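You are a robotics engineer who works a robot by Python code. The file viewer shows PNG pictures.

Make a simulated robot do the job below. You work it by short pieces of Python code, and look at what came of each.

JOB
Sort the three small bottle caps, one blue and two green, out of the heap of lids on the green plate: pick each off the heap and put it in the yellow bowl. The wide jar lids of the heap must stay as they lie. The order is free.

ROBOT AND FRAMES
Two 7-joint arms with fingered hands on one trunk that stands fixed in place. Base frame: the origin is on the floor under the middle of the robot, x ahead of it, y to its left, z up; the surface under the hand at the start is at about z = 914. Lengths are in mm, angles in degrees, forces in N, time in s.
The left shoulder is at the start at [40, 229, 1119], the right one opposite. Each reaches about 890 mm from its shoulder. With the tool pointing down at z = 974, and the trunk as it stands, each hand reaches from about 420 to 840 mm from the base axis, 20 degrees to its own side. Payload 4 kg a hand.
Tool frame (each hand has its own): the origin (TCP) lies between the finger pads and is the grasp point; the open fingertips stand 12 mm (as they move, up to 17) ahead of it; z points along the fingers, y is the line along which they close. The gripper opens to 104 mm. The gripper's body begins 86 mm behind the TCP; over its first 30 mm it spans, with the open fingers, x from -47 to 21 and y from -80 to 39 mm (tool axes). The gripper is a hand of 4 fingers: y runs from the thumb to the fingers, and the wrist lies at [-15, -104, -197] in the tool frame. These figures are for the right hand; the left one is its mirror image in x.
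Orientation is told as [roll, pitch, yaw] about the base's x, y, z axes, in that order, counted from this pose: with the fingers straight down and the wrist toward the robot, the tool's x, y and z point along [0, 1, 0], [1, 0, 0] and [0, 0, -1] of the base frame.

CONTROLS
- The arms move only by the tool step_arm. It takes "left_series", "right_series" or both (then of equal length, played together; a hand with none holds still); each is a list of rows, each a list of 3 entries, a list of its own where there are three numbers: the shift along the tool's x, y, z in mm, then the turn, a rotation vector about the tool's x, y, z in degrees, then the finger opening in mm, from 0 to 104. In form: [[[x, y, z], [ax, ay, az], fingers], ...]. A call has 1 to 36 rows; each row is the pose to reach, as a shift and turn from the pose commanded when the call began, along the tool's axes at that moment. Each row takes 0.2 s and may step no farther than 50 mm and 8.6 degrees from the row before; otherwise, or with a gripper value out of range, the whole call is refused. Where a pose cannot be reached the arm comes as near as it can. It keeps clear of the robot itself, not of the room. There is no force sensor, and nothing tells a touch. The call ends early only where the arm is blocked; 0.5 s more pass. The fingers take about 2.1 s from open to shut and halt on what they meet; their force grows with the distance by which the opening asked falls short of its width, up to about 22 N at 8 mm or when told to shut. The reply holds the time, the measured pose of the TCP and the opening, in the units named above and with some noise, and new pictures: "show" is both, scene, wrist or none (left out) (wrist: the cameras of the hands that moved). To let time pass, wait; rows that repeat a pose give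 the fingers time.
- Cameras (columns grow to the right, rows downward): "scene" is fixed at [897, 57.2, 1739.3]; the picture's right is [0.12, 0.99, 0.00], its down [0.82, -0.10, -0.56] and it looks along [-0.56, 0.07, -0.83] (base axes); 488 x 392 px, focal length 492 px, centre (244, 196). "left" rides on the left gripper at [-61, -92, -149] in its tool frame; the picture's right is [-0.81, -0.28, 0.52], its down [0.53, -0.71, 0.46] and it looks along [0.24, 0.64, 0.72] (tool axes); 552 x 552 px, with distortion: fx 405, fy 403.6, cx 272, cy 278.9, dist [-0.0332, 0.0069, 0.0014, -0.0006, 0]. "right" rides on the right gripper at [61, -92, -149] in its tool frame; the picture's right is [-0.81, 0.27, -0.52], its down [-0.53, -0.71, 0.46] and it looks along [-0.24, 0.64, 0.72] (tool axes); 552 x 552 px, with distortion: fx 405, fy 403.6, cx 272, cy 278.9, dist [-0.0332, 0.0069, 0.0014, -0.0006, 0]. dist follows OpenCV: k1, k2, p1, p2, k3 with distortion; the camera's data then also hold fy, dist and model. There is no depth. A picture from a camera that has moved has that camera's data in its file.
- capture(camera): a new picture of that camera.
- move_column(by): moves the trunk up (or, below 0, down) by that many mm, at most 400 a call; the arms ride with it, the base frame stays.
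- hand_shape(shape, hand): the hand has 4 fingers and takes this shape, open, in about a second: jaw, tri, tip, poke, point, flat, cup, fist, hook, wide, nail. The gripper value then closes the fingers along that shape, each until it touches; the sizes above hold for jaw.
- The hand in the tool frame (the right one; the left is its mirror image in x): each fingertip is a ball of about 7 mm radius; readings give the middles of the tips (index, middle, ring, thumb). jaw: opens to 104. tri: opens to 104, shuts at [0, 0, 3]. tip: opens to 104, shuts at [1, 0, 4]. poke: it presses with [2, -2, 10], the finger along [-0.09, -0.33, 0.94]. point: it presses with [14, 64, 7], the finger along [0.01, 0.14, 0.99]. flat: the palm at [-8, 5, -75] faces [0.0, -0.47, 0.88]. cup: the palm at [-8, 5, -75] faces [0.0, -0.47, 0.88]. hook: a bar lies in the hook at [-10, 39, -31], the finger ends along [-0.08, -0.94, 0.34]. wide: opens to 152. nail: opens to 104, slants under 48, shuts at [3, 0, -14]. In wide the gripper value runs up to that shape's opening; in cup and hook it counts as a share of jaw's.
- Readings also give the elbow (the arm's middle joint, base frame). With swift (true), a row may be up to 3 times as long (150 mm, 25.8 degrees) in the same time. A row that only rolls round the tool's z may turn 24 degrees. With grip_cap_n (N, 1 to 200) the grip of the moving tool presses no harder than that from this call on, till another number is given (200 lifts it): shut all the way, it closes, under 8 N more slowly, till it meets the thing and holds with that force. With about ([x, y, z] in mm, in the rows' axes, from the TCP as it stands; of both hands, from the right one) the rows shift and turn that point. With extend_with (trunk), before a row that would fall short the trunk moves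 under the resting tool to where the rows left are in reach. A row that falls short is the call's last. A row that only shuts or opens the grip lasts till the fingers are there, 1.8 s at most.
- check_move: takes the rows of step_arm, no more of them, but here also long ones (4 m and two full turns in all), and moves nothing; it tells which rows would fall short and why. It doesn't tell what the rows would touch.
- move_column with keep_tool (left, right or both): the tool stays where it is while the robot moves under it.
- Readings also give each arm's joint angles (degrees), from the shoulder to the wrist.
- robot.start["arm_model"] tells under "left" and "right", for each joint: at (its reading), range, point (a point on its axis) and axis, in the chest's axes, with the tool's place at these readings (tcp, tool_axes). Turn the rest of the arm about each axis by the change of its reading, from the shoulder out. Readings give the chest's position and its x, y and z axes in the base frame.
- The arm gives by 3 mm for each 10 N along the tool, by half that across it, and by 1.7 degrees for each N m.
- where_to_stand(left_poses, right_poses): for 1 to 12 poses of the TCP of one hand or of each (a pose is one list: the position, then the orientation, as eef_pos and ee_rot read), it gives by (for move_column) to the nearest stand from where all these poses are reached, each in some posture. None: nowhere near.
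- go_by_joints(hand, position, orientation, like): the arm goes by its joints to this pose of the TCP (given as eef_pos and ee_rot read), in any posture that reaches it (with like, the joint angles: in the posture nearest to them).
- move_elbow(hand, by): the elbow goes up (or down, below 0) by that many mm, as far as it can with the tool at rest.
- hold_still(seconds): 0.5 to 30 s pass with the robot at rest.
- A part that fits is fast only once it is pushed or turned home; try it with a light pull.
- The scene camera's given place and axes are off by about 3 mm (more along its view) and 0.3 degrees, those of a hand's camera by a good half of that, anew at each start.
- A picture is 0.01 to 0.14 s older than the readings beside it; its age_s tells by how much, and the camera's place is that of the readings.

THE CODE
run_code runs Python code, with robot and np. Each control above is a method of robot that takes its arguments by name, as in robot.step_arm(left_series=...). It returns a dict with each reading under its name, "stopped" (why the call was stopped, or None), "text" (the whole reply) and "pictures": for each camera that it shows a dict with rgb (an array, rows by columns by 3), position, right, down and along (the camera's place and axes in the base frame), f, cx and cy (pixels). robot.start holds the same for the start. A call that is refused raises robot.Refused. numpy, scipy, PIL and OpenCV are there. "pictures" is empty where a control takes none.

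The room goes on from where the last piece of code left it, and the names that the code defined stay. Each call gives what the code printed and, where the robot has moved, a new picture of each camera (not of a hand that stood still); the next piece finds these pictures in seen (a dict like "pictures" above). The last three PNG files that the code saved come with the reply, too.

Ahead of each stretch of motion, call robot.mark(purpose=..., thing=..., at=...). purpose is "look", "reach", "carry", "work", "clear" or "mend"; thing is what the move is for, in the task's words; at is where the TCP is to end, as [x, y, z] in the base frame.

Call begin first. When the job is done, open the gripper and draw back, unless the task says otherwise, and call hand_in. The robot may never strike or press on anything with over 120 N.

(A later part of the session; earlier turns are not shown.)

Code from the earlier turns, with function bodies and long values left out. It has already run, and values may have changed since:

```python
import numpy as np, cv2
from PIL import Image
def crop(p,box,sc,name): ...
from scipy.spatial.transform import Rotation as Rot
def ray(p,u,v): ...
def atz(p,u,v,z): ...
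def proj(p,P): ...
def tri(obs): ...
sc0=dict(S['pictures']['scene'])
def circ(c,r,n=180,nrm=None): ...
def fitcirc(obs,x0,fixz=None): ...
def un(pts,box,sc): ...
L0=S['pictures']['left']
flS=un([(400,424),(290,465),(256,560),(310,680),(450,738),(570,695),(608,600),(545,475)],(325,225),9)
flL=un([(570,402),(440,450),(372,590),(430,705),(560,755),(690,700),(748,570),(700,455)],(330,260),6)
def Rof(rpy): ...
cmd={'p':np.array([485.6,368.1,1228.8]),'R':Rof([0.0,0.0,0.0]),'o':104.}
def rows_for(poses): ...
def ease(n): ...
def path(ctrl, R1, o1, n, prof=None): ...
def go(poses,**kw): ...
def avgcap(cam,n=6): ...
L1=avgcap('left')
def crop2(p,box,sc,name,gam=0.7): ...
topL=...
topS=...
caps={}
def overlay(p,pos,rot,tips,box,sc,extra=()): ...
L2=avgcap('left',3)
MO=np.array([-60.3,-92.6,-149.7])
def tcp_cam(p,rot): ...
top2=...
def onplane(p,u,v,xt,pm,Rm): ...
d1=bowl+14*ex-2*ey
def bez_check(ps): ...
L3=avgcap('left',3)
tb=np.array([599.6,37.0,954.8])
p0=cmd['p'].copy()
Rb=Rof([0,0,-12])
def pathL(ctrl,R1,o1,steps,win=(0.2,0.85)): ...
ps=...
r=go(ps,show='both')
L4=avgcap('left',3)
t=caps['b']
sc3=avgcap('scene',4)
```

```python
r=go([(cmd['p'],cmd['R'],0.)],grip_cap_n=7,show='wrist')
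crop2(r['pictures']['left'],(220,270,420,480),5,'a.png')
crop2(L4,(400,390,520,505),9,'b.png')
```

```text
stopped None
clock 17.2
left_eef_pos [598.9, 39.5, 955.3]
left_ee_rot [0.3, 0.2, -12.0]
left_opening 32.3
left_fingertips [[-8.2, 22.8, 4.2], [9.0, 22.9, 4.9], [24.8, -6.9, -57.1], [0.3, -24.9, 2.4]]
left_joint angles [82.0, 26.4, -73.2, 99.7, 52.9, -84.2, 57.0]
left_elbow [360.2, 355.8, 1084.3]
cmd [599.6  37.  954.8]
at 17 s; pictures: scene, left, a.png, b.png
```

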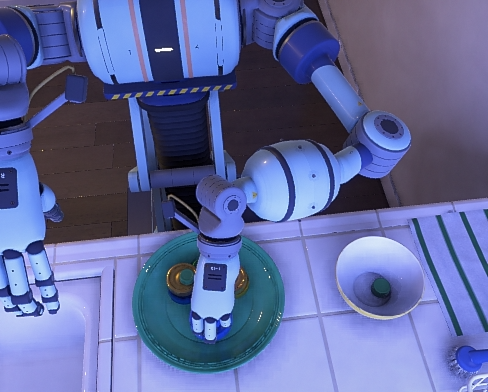

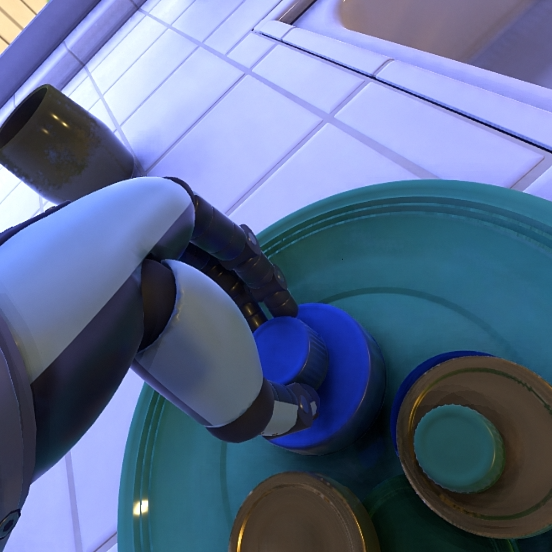

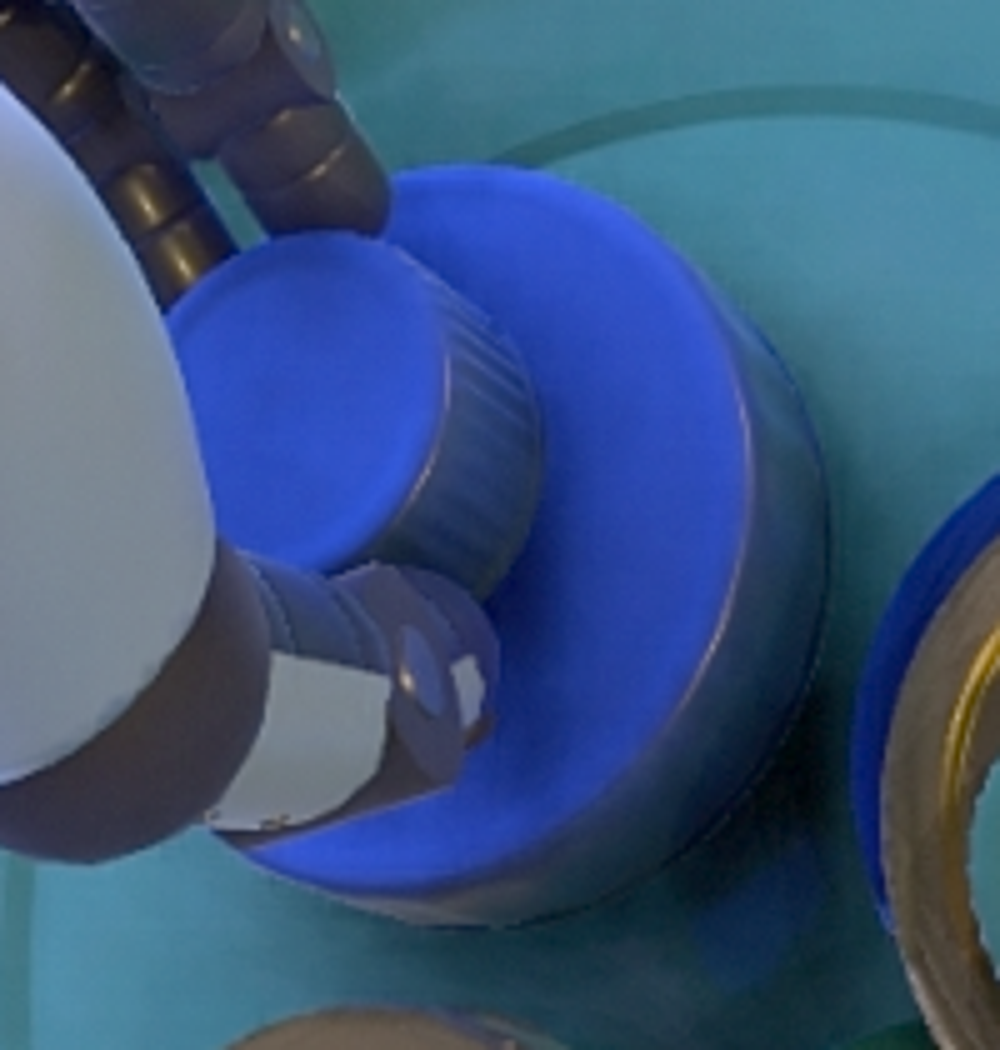

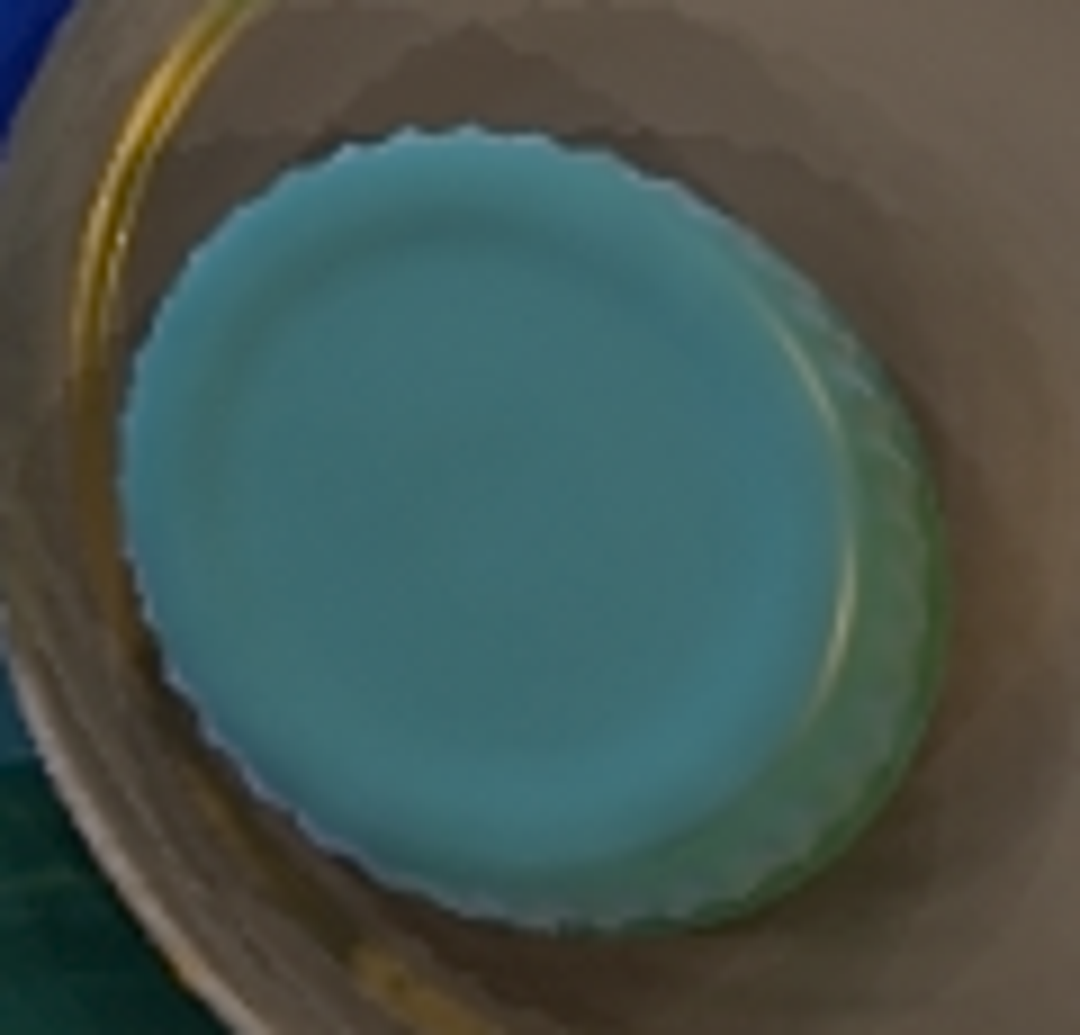

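```python
top4=un([(470,130),(300,175),(170,300),(122,470),(165,660),(330,830),(530,882),(720,820),(835,660),(850,500),(790,320),(650,185)],(400,390),9)
for obs in ([(L1,topL['g1']),(L2,top2['g1']),(L4,top4)],[(L2,top2['g1']),(L4,top4)],[(L1,topL['g1']),(L4,top4)],[(sc0,topS['g1']),(L4,top4)]):
    print(fitcirc(obs,[525,3,962,12]))
bot4=un([(900,430),(945,590),(915,750),(800,880),(640,932)],(400,390),9)
for z in (952,950,948): print(fitcirc([(L4,bot4)],[525,3,z,13],fixz=z))
print('g2 in bowl',fitcirc([(sc3,un([(445,422),(388,478),(462,546),(522,495)],(325,225),8))],[575,340,941,14],fixz=941.5))
print('floor',fitcirc([(sc0,flS)],[575,330,923,34],fixz=923), fitcirc([(L3,un([(650,302),(812,470),(635,644),(520,590),(760,340),(760,580)],(150,220),3)),(sc0,flS),(L0,flL)],[575,330,923,34]))
```

```text
(array([527. ,   3.9, 960. ,  12.3]), np.float64(1.12))
(array([527.3,   4.5, 959.2,  12.3]), np.float64(0.97))
(array([526.2,   4.3, 963.8,  12. ]), np.float64(0.97))
(array([526.2,   4.2, 968.8,  11.4]), np.float64(0.9))
(array([526.6,   4.8, 952. ,  12.6]), np.float64(0.02))
(array([527. ,   4.9, 950. ,  12.8]), np.float64(0.02))
(array([527.4,   5. , 948. ,  13. ]), np.float64(0.02))
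g2 in bowl (array([575.2, 338.4, 941.5,  14.5]), np.float64(0.05))
floor (array([572.7, 327.1, 923. ,  34. ]), np.float64(0.45)) (array([574.6, 327.1, 926.7,  33.8]), np.float64(0.99))
at 17 s; pictures: none, as the robot has not moved
```

```python
d2=np.array([570.,303.,947.5]);p0=cmd['p'].copy()
robot.mark(purpose='carry',thing='blue bottle cap, to the yellow bowl',at=d2.tolist())
ps=pathL([[p0[0],p0[1],1030],[p0[0],p0[1],1050],[p0[0],p0[1],1055],[d2[0],d2[1],1065],[d2[0],d2[1],1060],[d2[0],d2[1],1050],[d2[0],d2[1],1040],d2],cmd['R'],0.,[6,14,26,36,42,44,44,44,42,36,30,22,15,9,4])
bez_check(ps)
r=go(ps,show='both')
crop2(r['pictures']['left'],(200,230,450,480),4,'a.png',0.8)
```

```text
[[600.0, 37.0, 961.0], [600.0, 37.0, 975.0], [599.0, 38.0, 1002.0], [597.0, 57.0, 1032.0], [593.0, 97.0, 1046.0], [588.0, 142.0, 1052.0], [583.0, 187.0, 1055.0], [578.0, 232.0, 1056.0], [573.0, 274.0, 1051.0], [570.0, 301.0, 1030.0], [570.0, 303.0, 999.0], [570.0, 303.0, 976.0], [570.0, 303.0, 961.0], [570.0, 303.0, 952.0], [570.0, 303.0, 948.0]]
[ 6. 14. 27. 36. 43. 45. 45. 45. 43. 35. 31. 23. 15.  9.  4.]
stopped None
clock 20.6
left_eef_pos [568.3, 303.8, 947.8]
left_ee_rot [0.3, 0.3, -12.0]
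left_opening 33.0
left_fingertips [[-9.3, 21.5, 3.0], [8.7, 22.2, 3.2], [26.2, -4.2, -65.0], [-0.3, -23.9, 2.5]]
left_joint angles [71.7, 64.3, -62.3, 109.7, 66.6, -71.0, 31.9]
left_elbow [206.4, 527.3, 1083.4]
cmd [570.  303.  947.5]
at 21 s; pictures: scene, left, a.png
```

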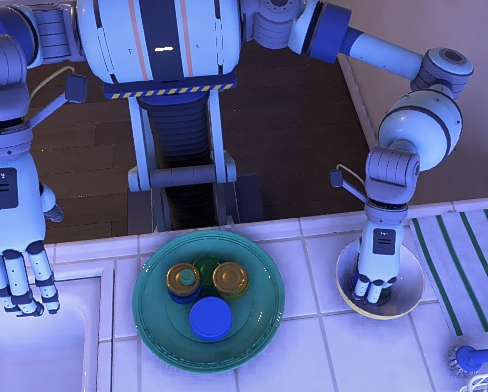

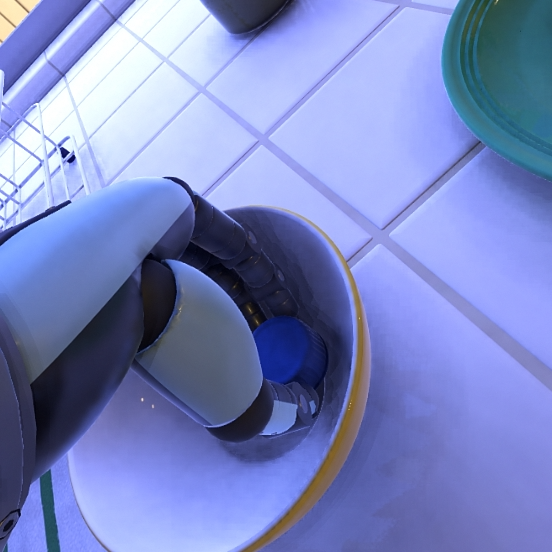

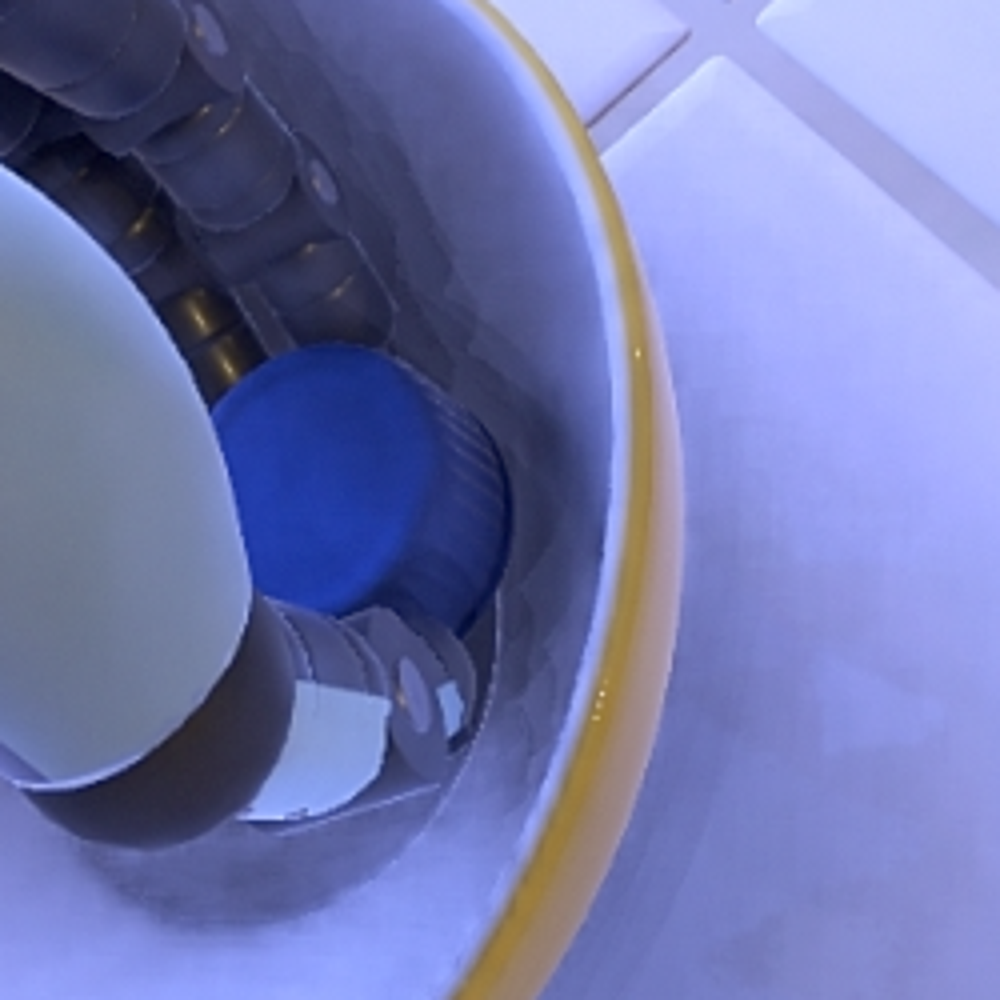

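```python
robot.mark(purpose='clear',thing='blue bottle cap, let go in the yellow bowl',at=d2.tolist())
r=go([(cmd['p'],cmd['R'],44.)],show='wrist')
crop2(r['pictures']['left'],(200,230,450,480),4,'a.png',0.8)
TC=dict(L1); TC.update(position=MO.copy(),right=np.array([-0.8094,-0.2763,0.5182]),down=np.array([0.5347,-0.7117,0.4557]),along=np.array([0.2429,0.6459,0.7237]))
hg=un([(350,290),(270,307),(200,385),(415,315),(447,400),(425,500),(400,535),(330,556),(230,530)],(220,270),5)
hb=un([(330,232),(240,258),(170,325),(420,272),(447,380),(425,480),(370,550),(320,575)],(220,270),5)
for n,h in (('g2',hg),('b',hb)):
    for z in (-6,-4,-2,0,2): print(n,fitcirc([(TC,h)],[0,0,z,15],fixz=z))
# seen fingertips (open, at the blue cap) against their readings
for (u,v),t in zip(un([(293,110),(160,197)],(220,270),5),([-8.7,34.0,4.1],[8.1,32.8,3.6])): print(atz(TC,u,v,4.0),t)
```

```text
stopped None
clock 22.0
left_eef_pos [568.3, 303.6, 948.3]
left_ee_rot [0.3, 0.3, -12.0]
left_opening 43.2
left_fingertips [[-8.7, 28.8, 3.8], [8.2, 29.1, 4.7], [24.4, -6.4, -58.1], [0.0, -30.5, 3.1]]
left_joint angles [71.8, 64.3, -62.3, 109.7, 66.6, -71.1, 31.9]
left_elbow [206.4, 527.3, 1083.4]
cmd [570.  303.  947.5]
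g2 (array([-4.4, -4.2, -6. , 12.8]), np.float64(0.59))
g2 (array([-3.6, -3. , -4. , 12.9]), np.float64(0.6))
g2 (array([-2.8, -1.7, -2. , 13.1]), np.float64(0.61))
g2 (array([-2. , -0.5,  0. , 13.3]), np.float64(0.62))
g2 (array([-1.2,  0.7,  2. , 13.5]), np.float64(0.62))
b (array([-2.1, -0.9, -6. , 16.3]), np.float64(0.22))
b (array([-1.3,  0.3, -4. , 16.5]), np.float64(0.22))
b (array([-0.5,  1.6, -2. , 16.7]), np.float64(0.23))
b (array([ 0.3,  2.9,  0. , 17. ]), np.float64(0.23))
b (array([ 1.2,  4.2,  2. , 17.2]), np.float64(0.23))
[-9.31 35.09  4.  ] [-8.7, 34.0, 4.1]
[ 7.71 34.97  4.  ] [8.1, 32.8, 3.6]
at 22 s; pictures: scene, left, a.png
```

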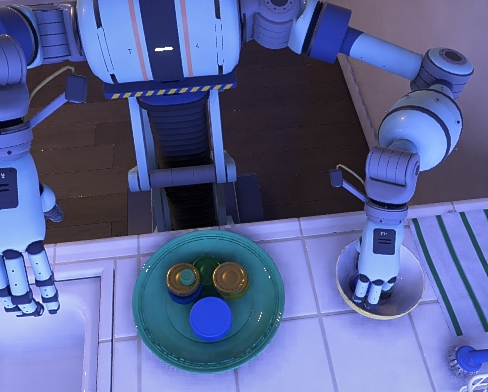

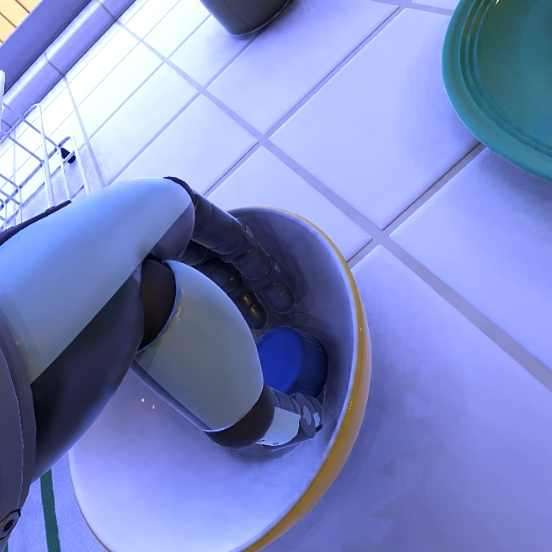

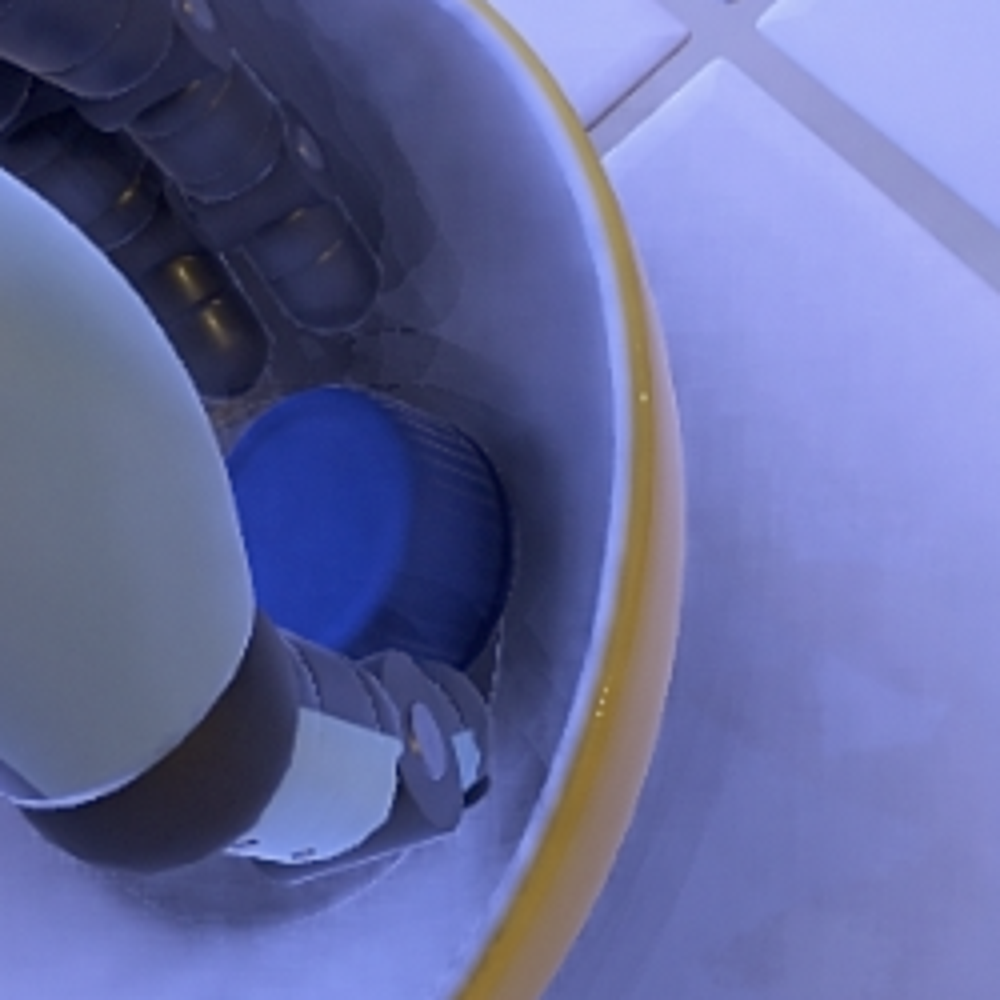

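```python
tg=np.array([526.5,3.2,962.8]);p0=cmd['p'].copy()
ps=pathL([[p0[0],p0[1],1050],[p0[0],p0[1],1060],[p0[0],p0[1],1060],[tg[0],tg[1],1060],[tg[0],tg[1],1050],[tg[0],tg[1],1040],[tg[0],tg[1],1030],tg],Rof([0,0,-25]),41.,[12,26,36,42,45,45,45,45,42,36,28,20,13,8,3],win=(0.15,0.75))
bez_check(ps)
c=robot.check_move(left_series=rows_for(ps))['text'];print(c)
if c.startswith('every row'):
    robot.mark(purpose='reach',thing='second green bottle cap',at=tg.tolist())
    r=go(ps,show='both')
    L5=avgcap('left',3)
    print(tcp_cam(L5,r['left_ee_rot']))
    crop2(L5,(220,270,420,480),5,'a.png')
    sc4=avgcap('scene',4);crop2(sc4,(325,225,435,330),8,'b.png',1.0)
```

```text
[[570.0, 303.0, 960.0], [570.0, 303.0, 986.0], [569.0, 298.0, 1022.0], [565.0, 266.0, 1047.0], [558.0, 221.0, 1053.0], [552.0, 176.0, 1055.0], [545.0, 131.0, 1054.0], [539.0, 86.0, 1052.0], [532.0, 44.0, 1047.0], [528.0, 11.0, 1034.0], [527.0, 3.0, 1007.0], [527.0, 3.0, 987.0], [527.0, 3.0, 974.0], [527.0, 3.0, 966.0], [526.0, 3.0, 963.0]]
[12. 26. 36. 41. 45. 46. 46. 46. 43. 36. 28. 20. 13.  8.  3.]
every row is in reach
left fingertips at the last pose, as now bent (base frame): [[548.0, -15.0, 958.0], [555.0, 0.0, 958.0], [530.0, 30.0, 1020.0], [498.0, 18.0, 959.0]]
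stopped None
clock 25.5
left_eef_pos [524.9, 5.5, 962.2]
left_ee_rot [0.4, 0.1, -25.0]
left_opening 42.6
left_fingertips [[-8.2, 28.1, 4.0], [8.2, 28.3, 3.8], [24.9, -7.3, -55.2], [-0.7, -29.2, 3.2]]
left_joint angles [80.3, 27.0, -71.2, 112.4, 55.5, -85.8, 54.8]
left_elbow [357.4, 361.2, 1074.8]
cmd [526.5   3.2 962.8]
[525.31   5.17 961.56]
at 25 s; pictures: scene, left, a.png, b.png
```

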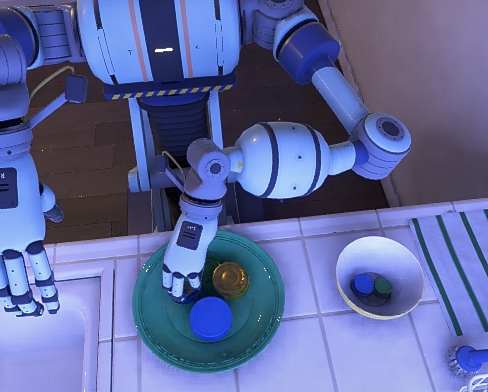

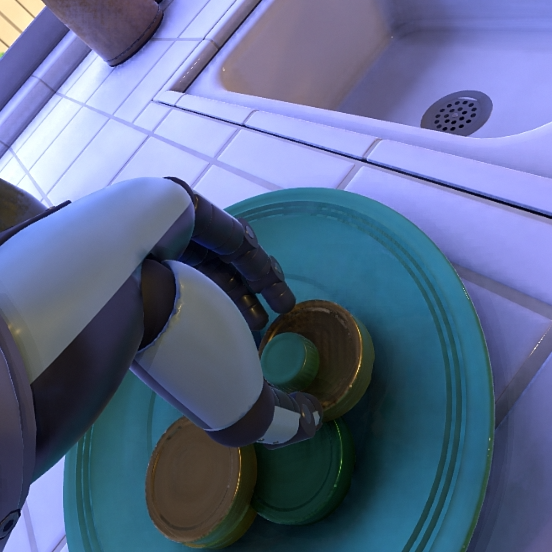

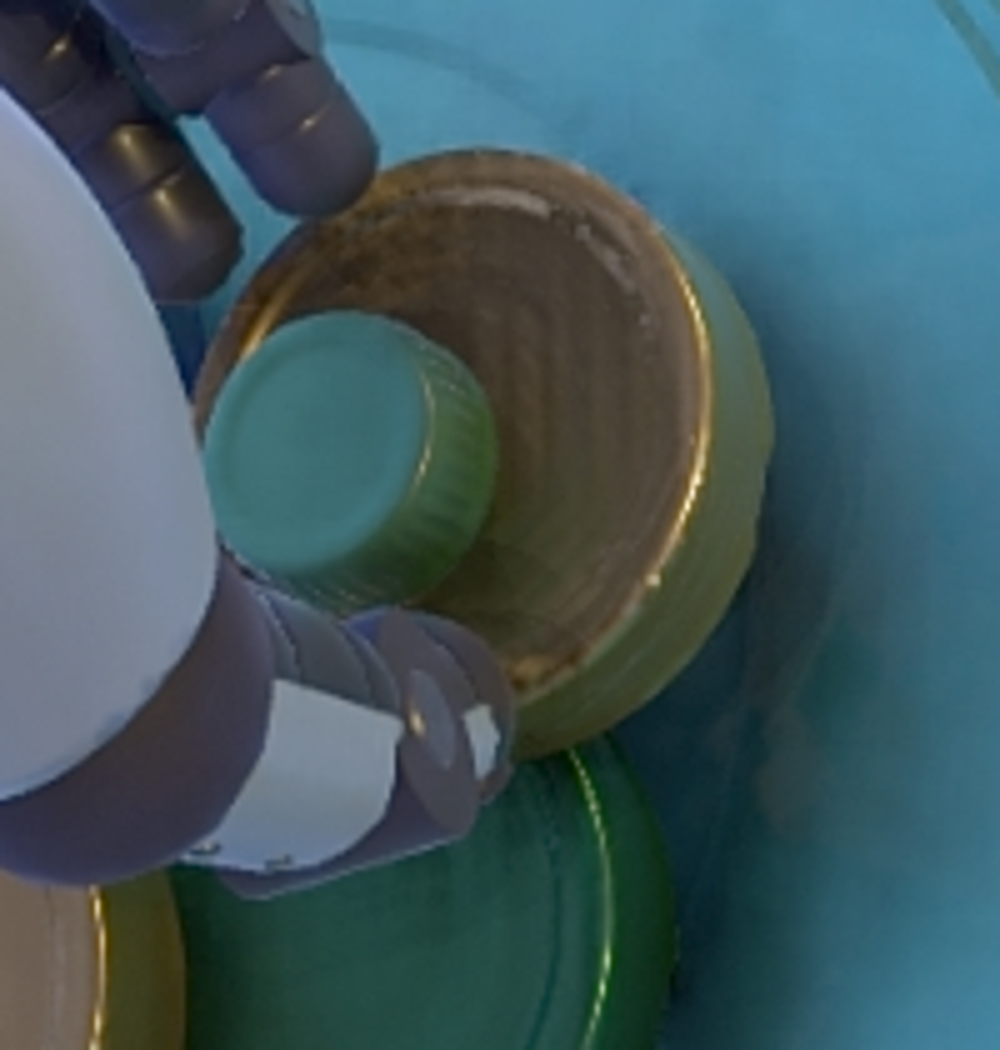

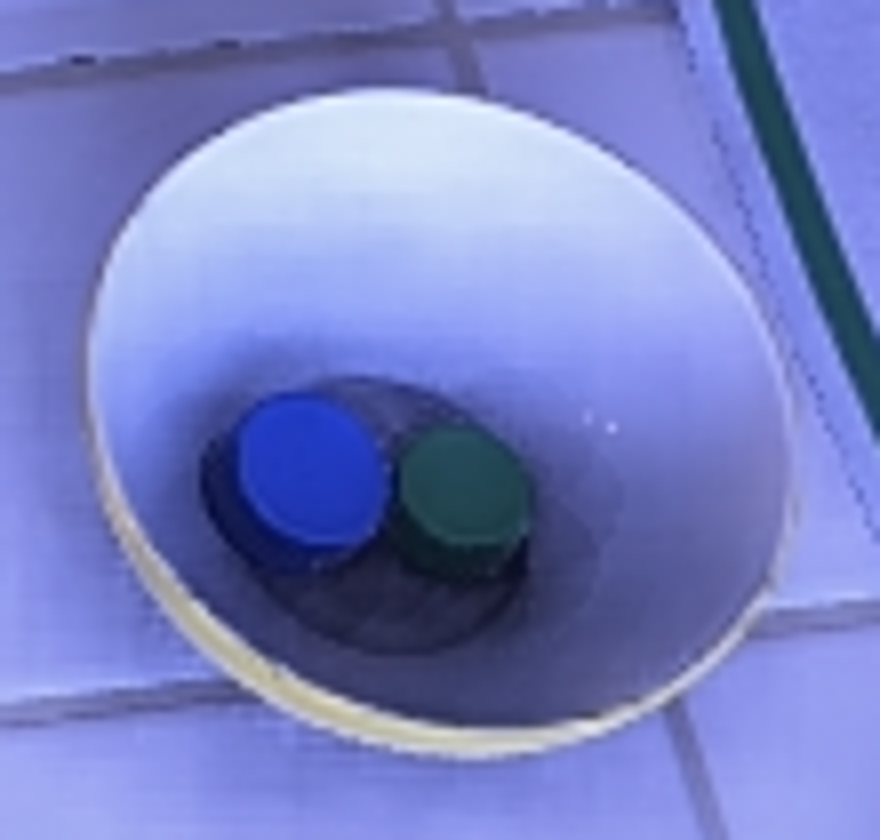

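```python
h5=un([(345,310),(270,335),(220,400),(205,470),(230,545),(290,572),(360,545),(415,480),(430,410),(405,335)],(220,270),5)
b5=un([(480,390),(497,460),(475,530),(420,595),(350,614)],(220,270),5)
for z in (-2,0,2,4): print('top',fitcirc([(TC,h5)],[0,0,z,12],fixz=z),'bot',fitcirc([(TC,b5)],[0,0,z+12,13],fixz=z+12))
print(fitcirc([(L1,topL['g1']),(L2,top2['g1']),(L4,top4),(L5,h5)],[525,3,962,12]),fitcirc([(L4,top4),(L5,h5)],[525,3,962,12]),fitcirc([(sc0,topS['g1']),(L5,h5)],[525,3,962,12]))
```

```text
top (array([-2. , -2.8, -2. , 11.7]), np.float64(0.27)) bot (array([-1.1, -1.7, 10. , 13.3]), np.float64(0.11))
top (array([-1.2, -1.6,  0. , 11.9]), np.float64(0.28)) bot (array([-0.3, -0.6, 12. , 13.5]), np.float64(0.11))
top (array([-0.5, -0.4,  2. , 12. ]), np.float64(0.28)) bot (array([ 0.4,  0.6, 14. , 13.6]), np.float64(0.11))
top (array([ 0.3,  0.8,  4. , 12.2]), np.float64(0.29)) bot (array([ 1.1,  1.7, 16. , 13.8]), np.float64(0.11))
(array([526.8,   3.9, 959.1,  12.3]), np.float64(1.32)) (array([529.5,   5.7, 952.4,  12.7]), np.float64(0.3)) (array([522.9,   3.8, 961.8,  11.7]), np.float64(1.02))
at 25 s; pictures: none, as the robot has not moved
```

```python
q=cmd['p']+np.array([0,0,-1.2])
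r=go([(q,cmd['R'],35.),(q,cmd['R'],0.)],grip_cap_n=6,show='wrist')
crop2(r['pictures']['left'],(220,270,420,480),5,'a.png')
```

```text
stopped None
clock 26.6
left_eef_pos [525.6, 5.2, 960.8]
left_ee_rot [0.4, 0.1, -25.0]
left_opening 27.3
left_fingertips [[-8.8, 19.8, 3.6], [9.2, 17.0, 4.8], [24.9, -7.3, -55.2], [0.4, -22.4, 2.7]]
left_joint angles [80.2, 27.1, -71.2, 112.4, 55.5, -85.7, 54.7]
left_elbow [357.4, 361.2, 1074.8]
cmd [526.5   3.2 961.6]
at 27 s; pictures: scene, left, a.png
```

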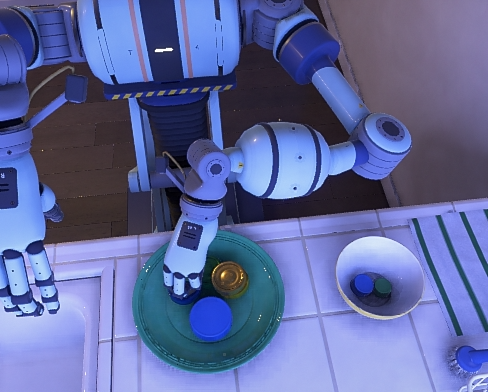

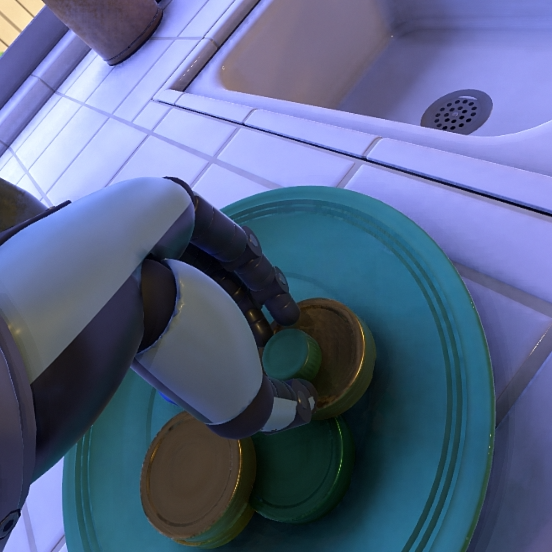

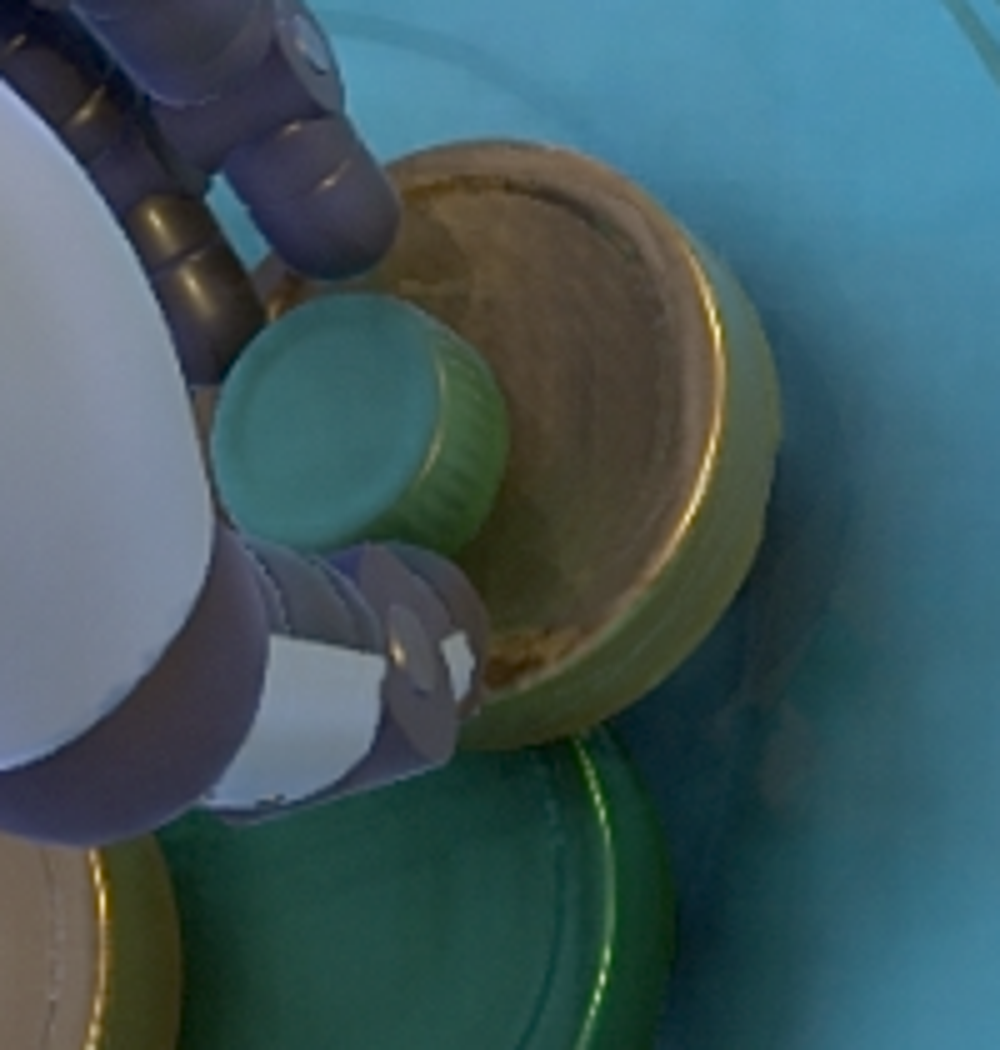

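```python
L6=avgcap('left',4);sc5=avgcap('scene',6)
def cr(p,box,sc,g=0.7):
    a=(255*(p['rgb']/255.)**g).astype(np.uint8);im=Image.fromarray(a).crop(box);return np.array(im.resize((im.width*sc,im.height*sc),Image.BICUBIC))
Image.fromarray(np.hstack([cr(L5,(125,280,385,552),3),cr(L6,(125,280,385,552),3)])).save('a.png')
bx=(160,245,260,345)
Image.fromarray(np.vstack([np.hstack([cr(sc0,bx,6),cr(sc4,bx,6)]),np.hstack([cr(sc5,bx,6),cr(r['pictures']['scene'] if 'scene' in r['pictures'] else sc5,bx,6)])])).save('b.png')
```

```text
at 27 s; pictures: a.png, b.png
```

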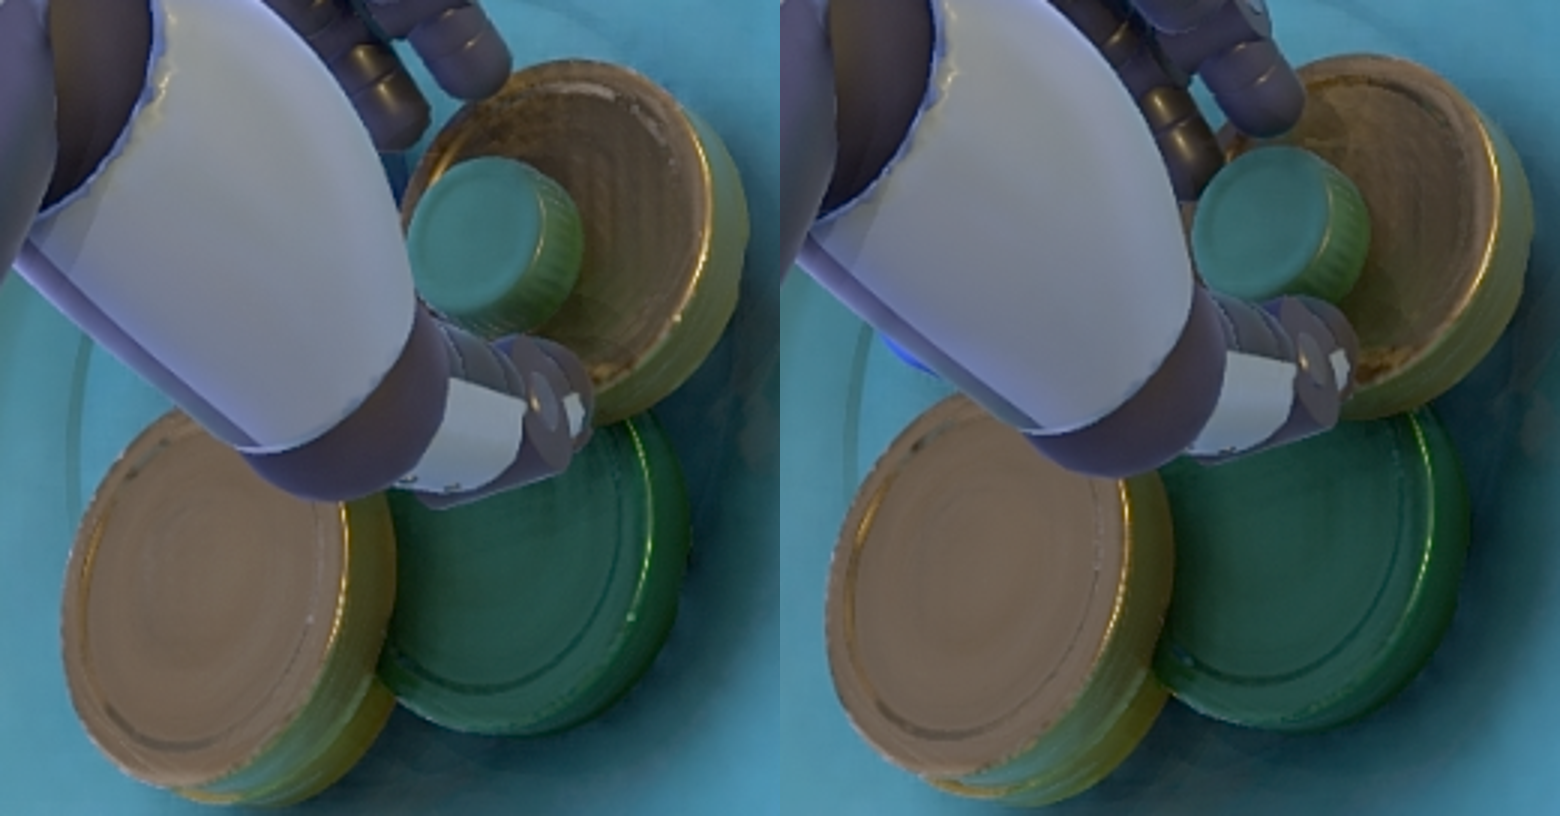

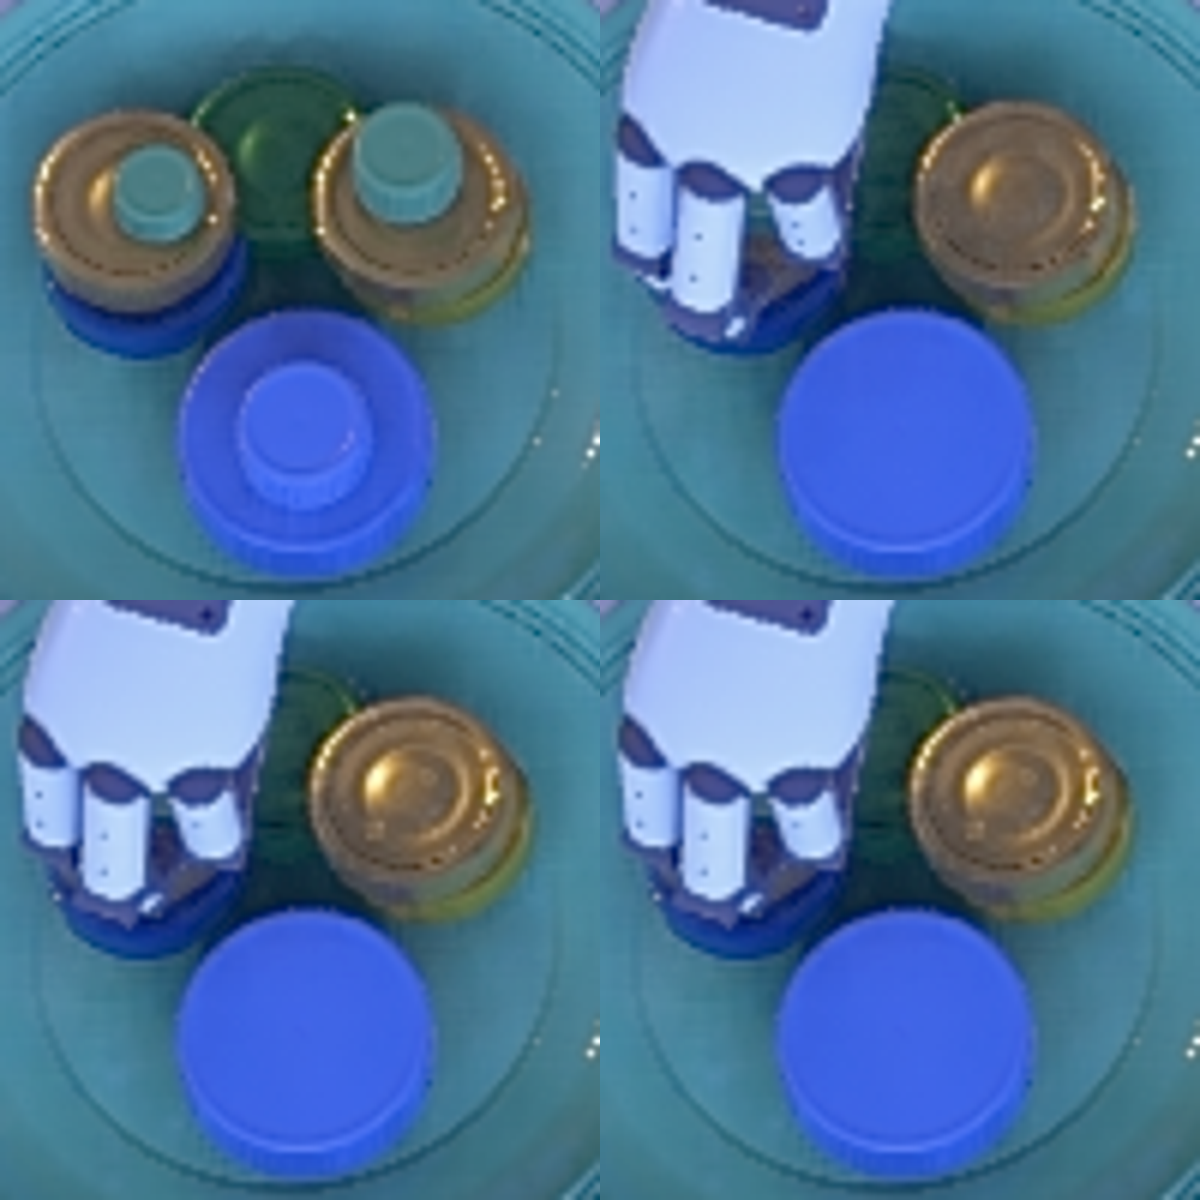

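```python
p0=cmd['p'].copy()
d3=np.array([590.,318.,955.])
robot.mark(purpose='carry',thing='second green bottle cap, to the yellow bowl',at=d3.tolist())
r=go([(p0+[0,0,dz],cmd['R'],0.) for dz in (1.5,3,7,16,30)],show='both')
L7=avgcap('left',3);sc6=avgcap('scene',5)
Image.fromarray(cr(L7,(170,260,440,552),4)).save('a.png')
Image.fromarray(np.hstack([cr(sc0,bx,6),cr(sc6,bx,6)])).save('b.png')
```

```text
stopped None
clock 28.1
left_eef_pos [524.8, 4.2, 992.3]
left_ee_rot [0.2, 0.1, -25.1]
left_opening 19.5
left_fingertips [[-8.3, 16.1, 4.4], [8.8, 14.4, 3.9], [25.5, -5.8, -63.8], [-0.7, -20.4, 2.6]]
left_joint angles [83.9, 26.5, -70.1, 111.5, 59.2, -87.3, 54.6]
left_elbow [360.6, 355.8, 1095.3]
cmd [526.5   3.2 991.6]
at 28 s; pictures: scene, left, a.png, b.png
```

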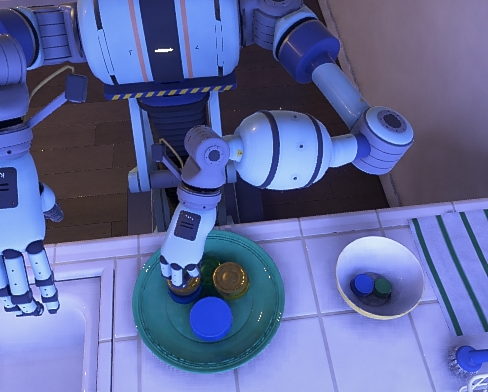

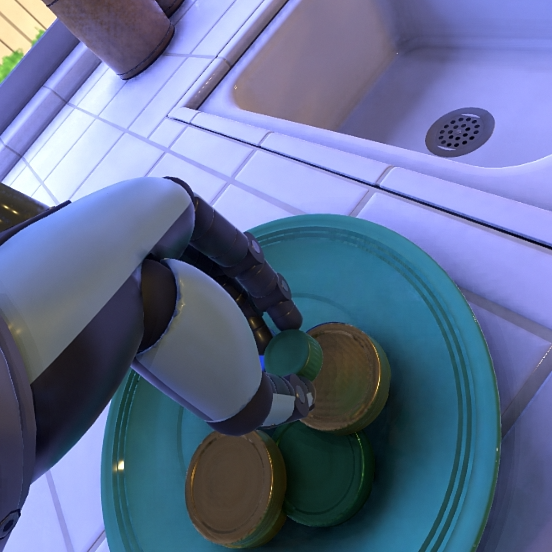

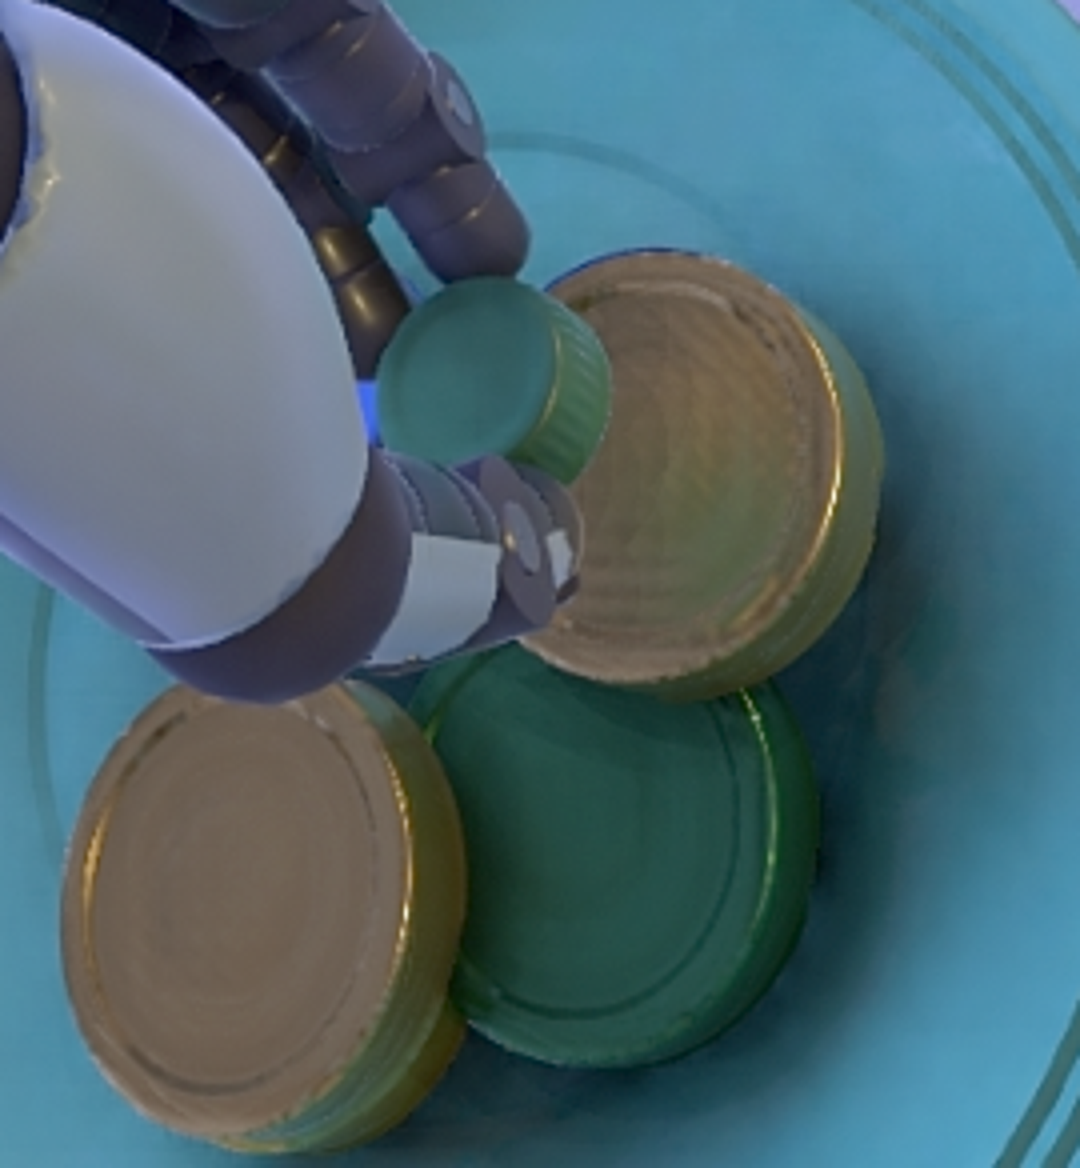

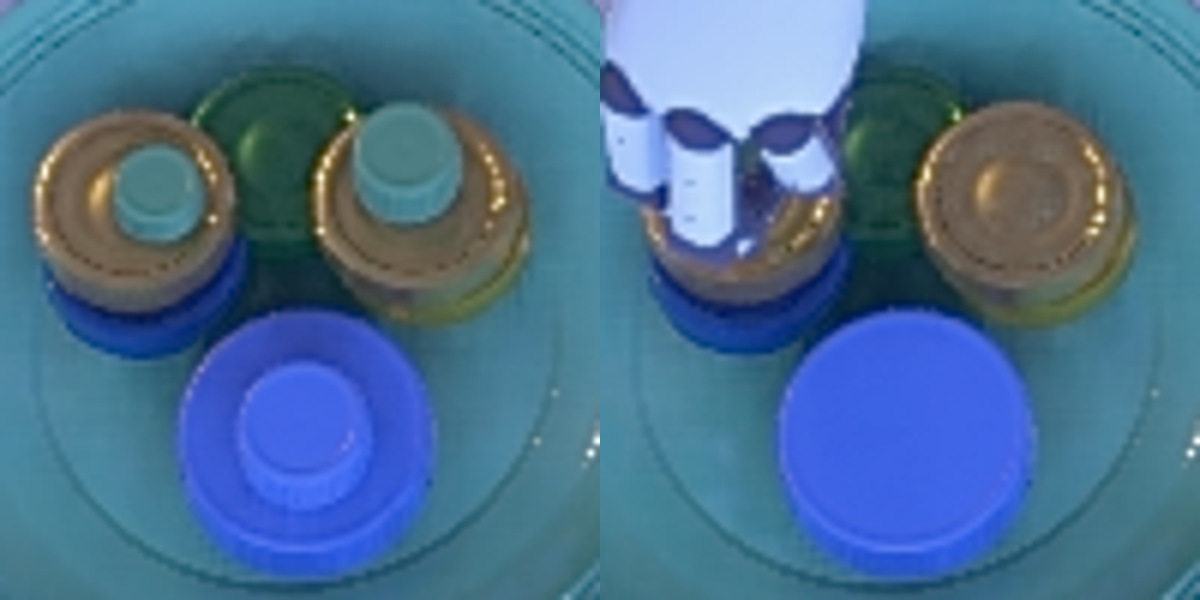

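```python
print('blue',atz(sc4,363.6,283,946),'green',atz(sc4,382.75,285.4,941.5))
d3=np.array([554.5,329.5,959.]);p0=cmd['p'].copy()
ps=pathL([[p0[0],p0[1],1040],[p0[0],p0[1],1052],[d3[0],d3[1],1065],[d3[0],d3[1],1060],[d3[0],d3[1],1050],[d3[0],d3[1],1040],d3],Rof([0,0,-42]),0.,[12,26,36,42,44,44,44,44,42,36,28,20,12,5],win=(0.1,0.8))
bez_check(ps)
print(robot.check_move(left_series=rows_for(ps))['text'])
```

```text
blue [569.75 307.17 946.  ] green [576.38 340.58 941.5 ]
[[527.0, 4.0, 1004.0], [528.0, 18.0, 1024.0], [531.0, 51.0, 1037.0], [534.0, 92.0, 1044.0], [538.0, 136.0, 1049.0], [542.0, 179.0, 1053.0], [545.0, 223.0, 1055.0], [549.0, 267.0, 1055.0], [553.0, 308.0, 1050.0], [554.0, 329.0, 1024.0], [554.0, 329.0, 996.0], [554.0, 329.0, 976.0], [554.0, 329.0, 964.0], [554.0, 330.0, 959.0]]
[12. 25. 36. 42. 44. 44. 44. 44. 42. 33. 28. 20. 12.  5.]
every row is in reach
left fingertips at the last pose, as now bent (base frame): [[559.0, 315.0, 955.0], [569.0, 329.0, 955.0], [565.0, 354.0, 1023.0], [538.0, 345.0, 956.0]]
at 28 s; pictures: scene
```

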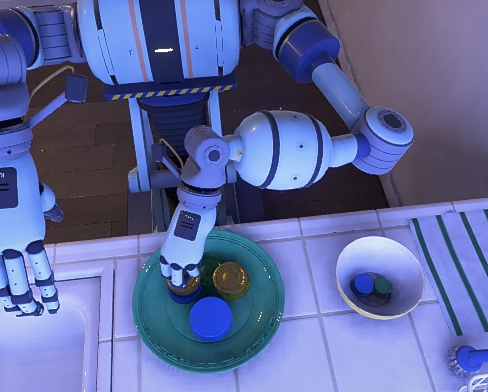

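```python
d3=np.array([554.5,329.5,960.])
robot.mark(purpose='carry',thing='second green bottle cap, to the yellow bowl',at=d3.tolist())
ps=pathL([[p0[0],p0[1],1040],[p0[0],p0[1],1052],[d3[0],d3[1],1065],[d3[0],d3[1],1060],[d3[0],d3[1],1050],[d3[0],d3[1],1040],d3],Rof([0,0,-42]),0.,[12,26,36,42,44,44,44,44,42,36,28,20,12,5],win=(0.1,0.8))
r=go(ps,show='both')
crop2(r['pictures']['left'],(200,230,450,480),4,'a.png',0.8)
```

```text
stopped None
clock 31.3
left_eef_pos [553.2, 331.4, 959.2]
left_ee_rot [0.2, 0.2, -41.7]
left_opening 18.9
left_fingertips [[-8.3, 16.1, 4.4], [7.6, 14.1, 3.4], [25.2, -3.9, -64.7], [-0.7, -20.4, 2.6]]
left_joint angles [65.2, 66.8, -52.2, 100.6, 90.3, -69.4, -12.5]
left_elbow [189.0, 537.0, 1080.5]
cmd [554.5 329.5 960. ]
at 31 s; pictures: scene, left, a.png
```

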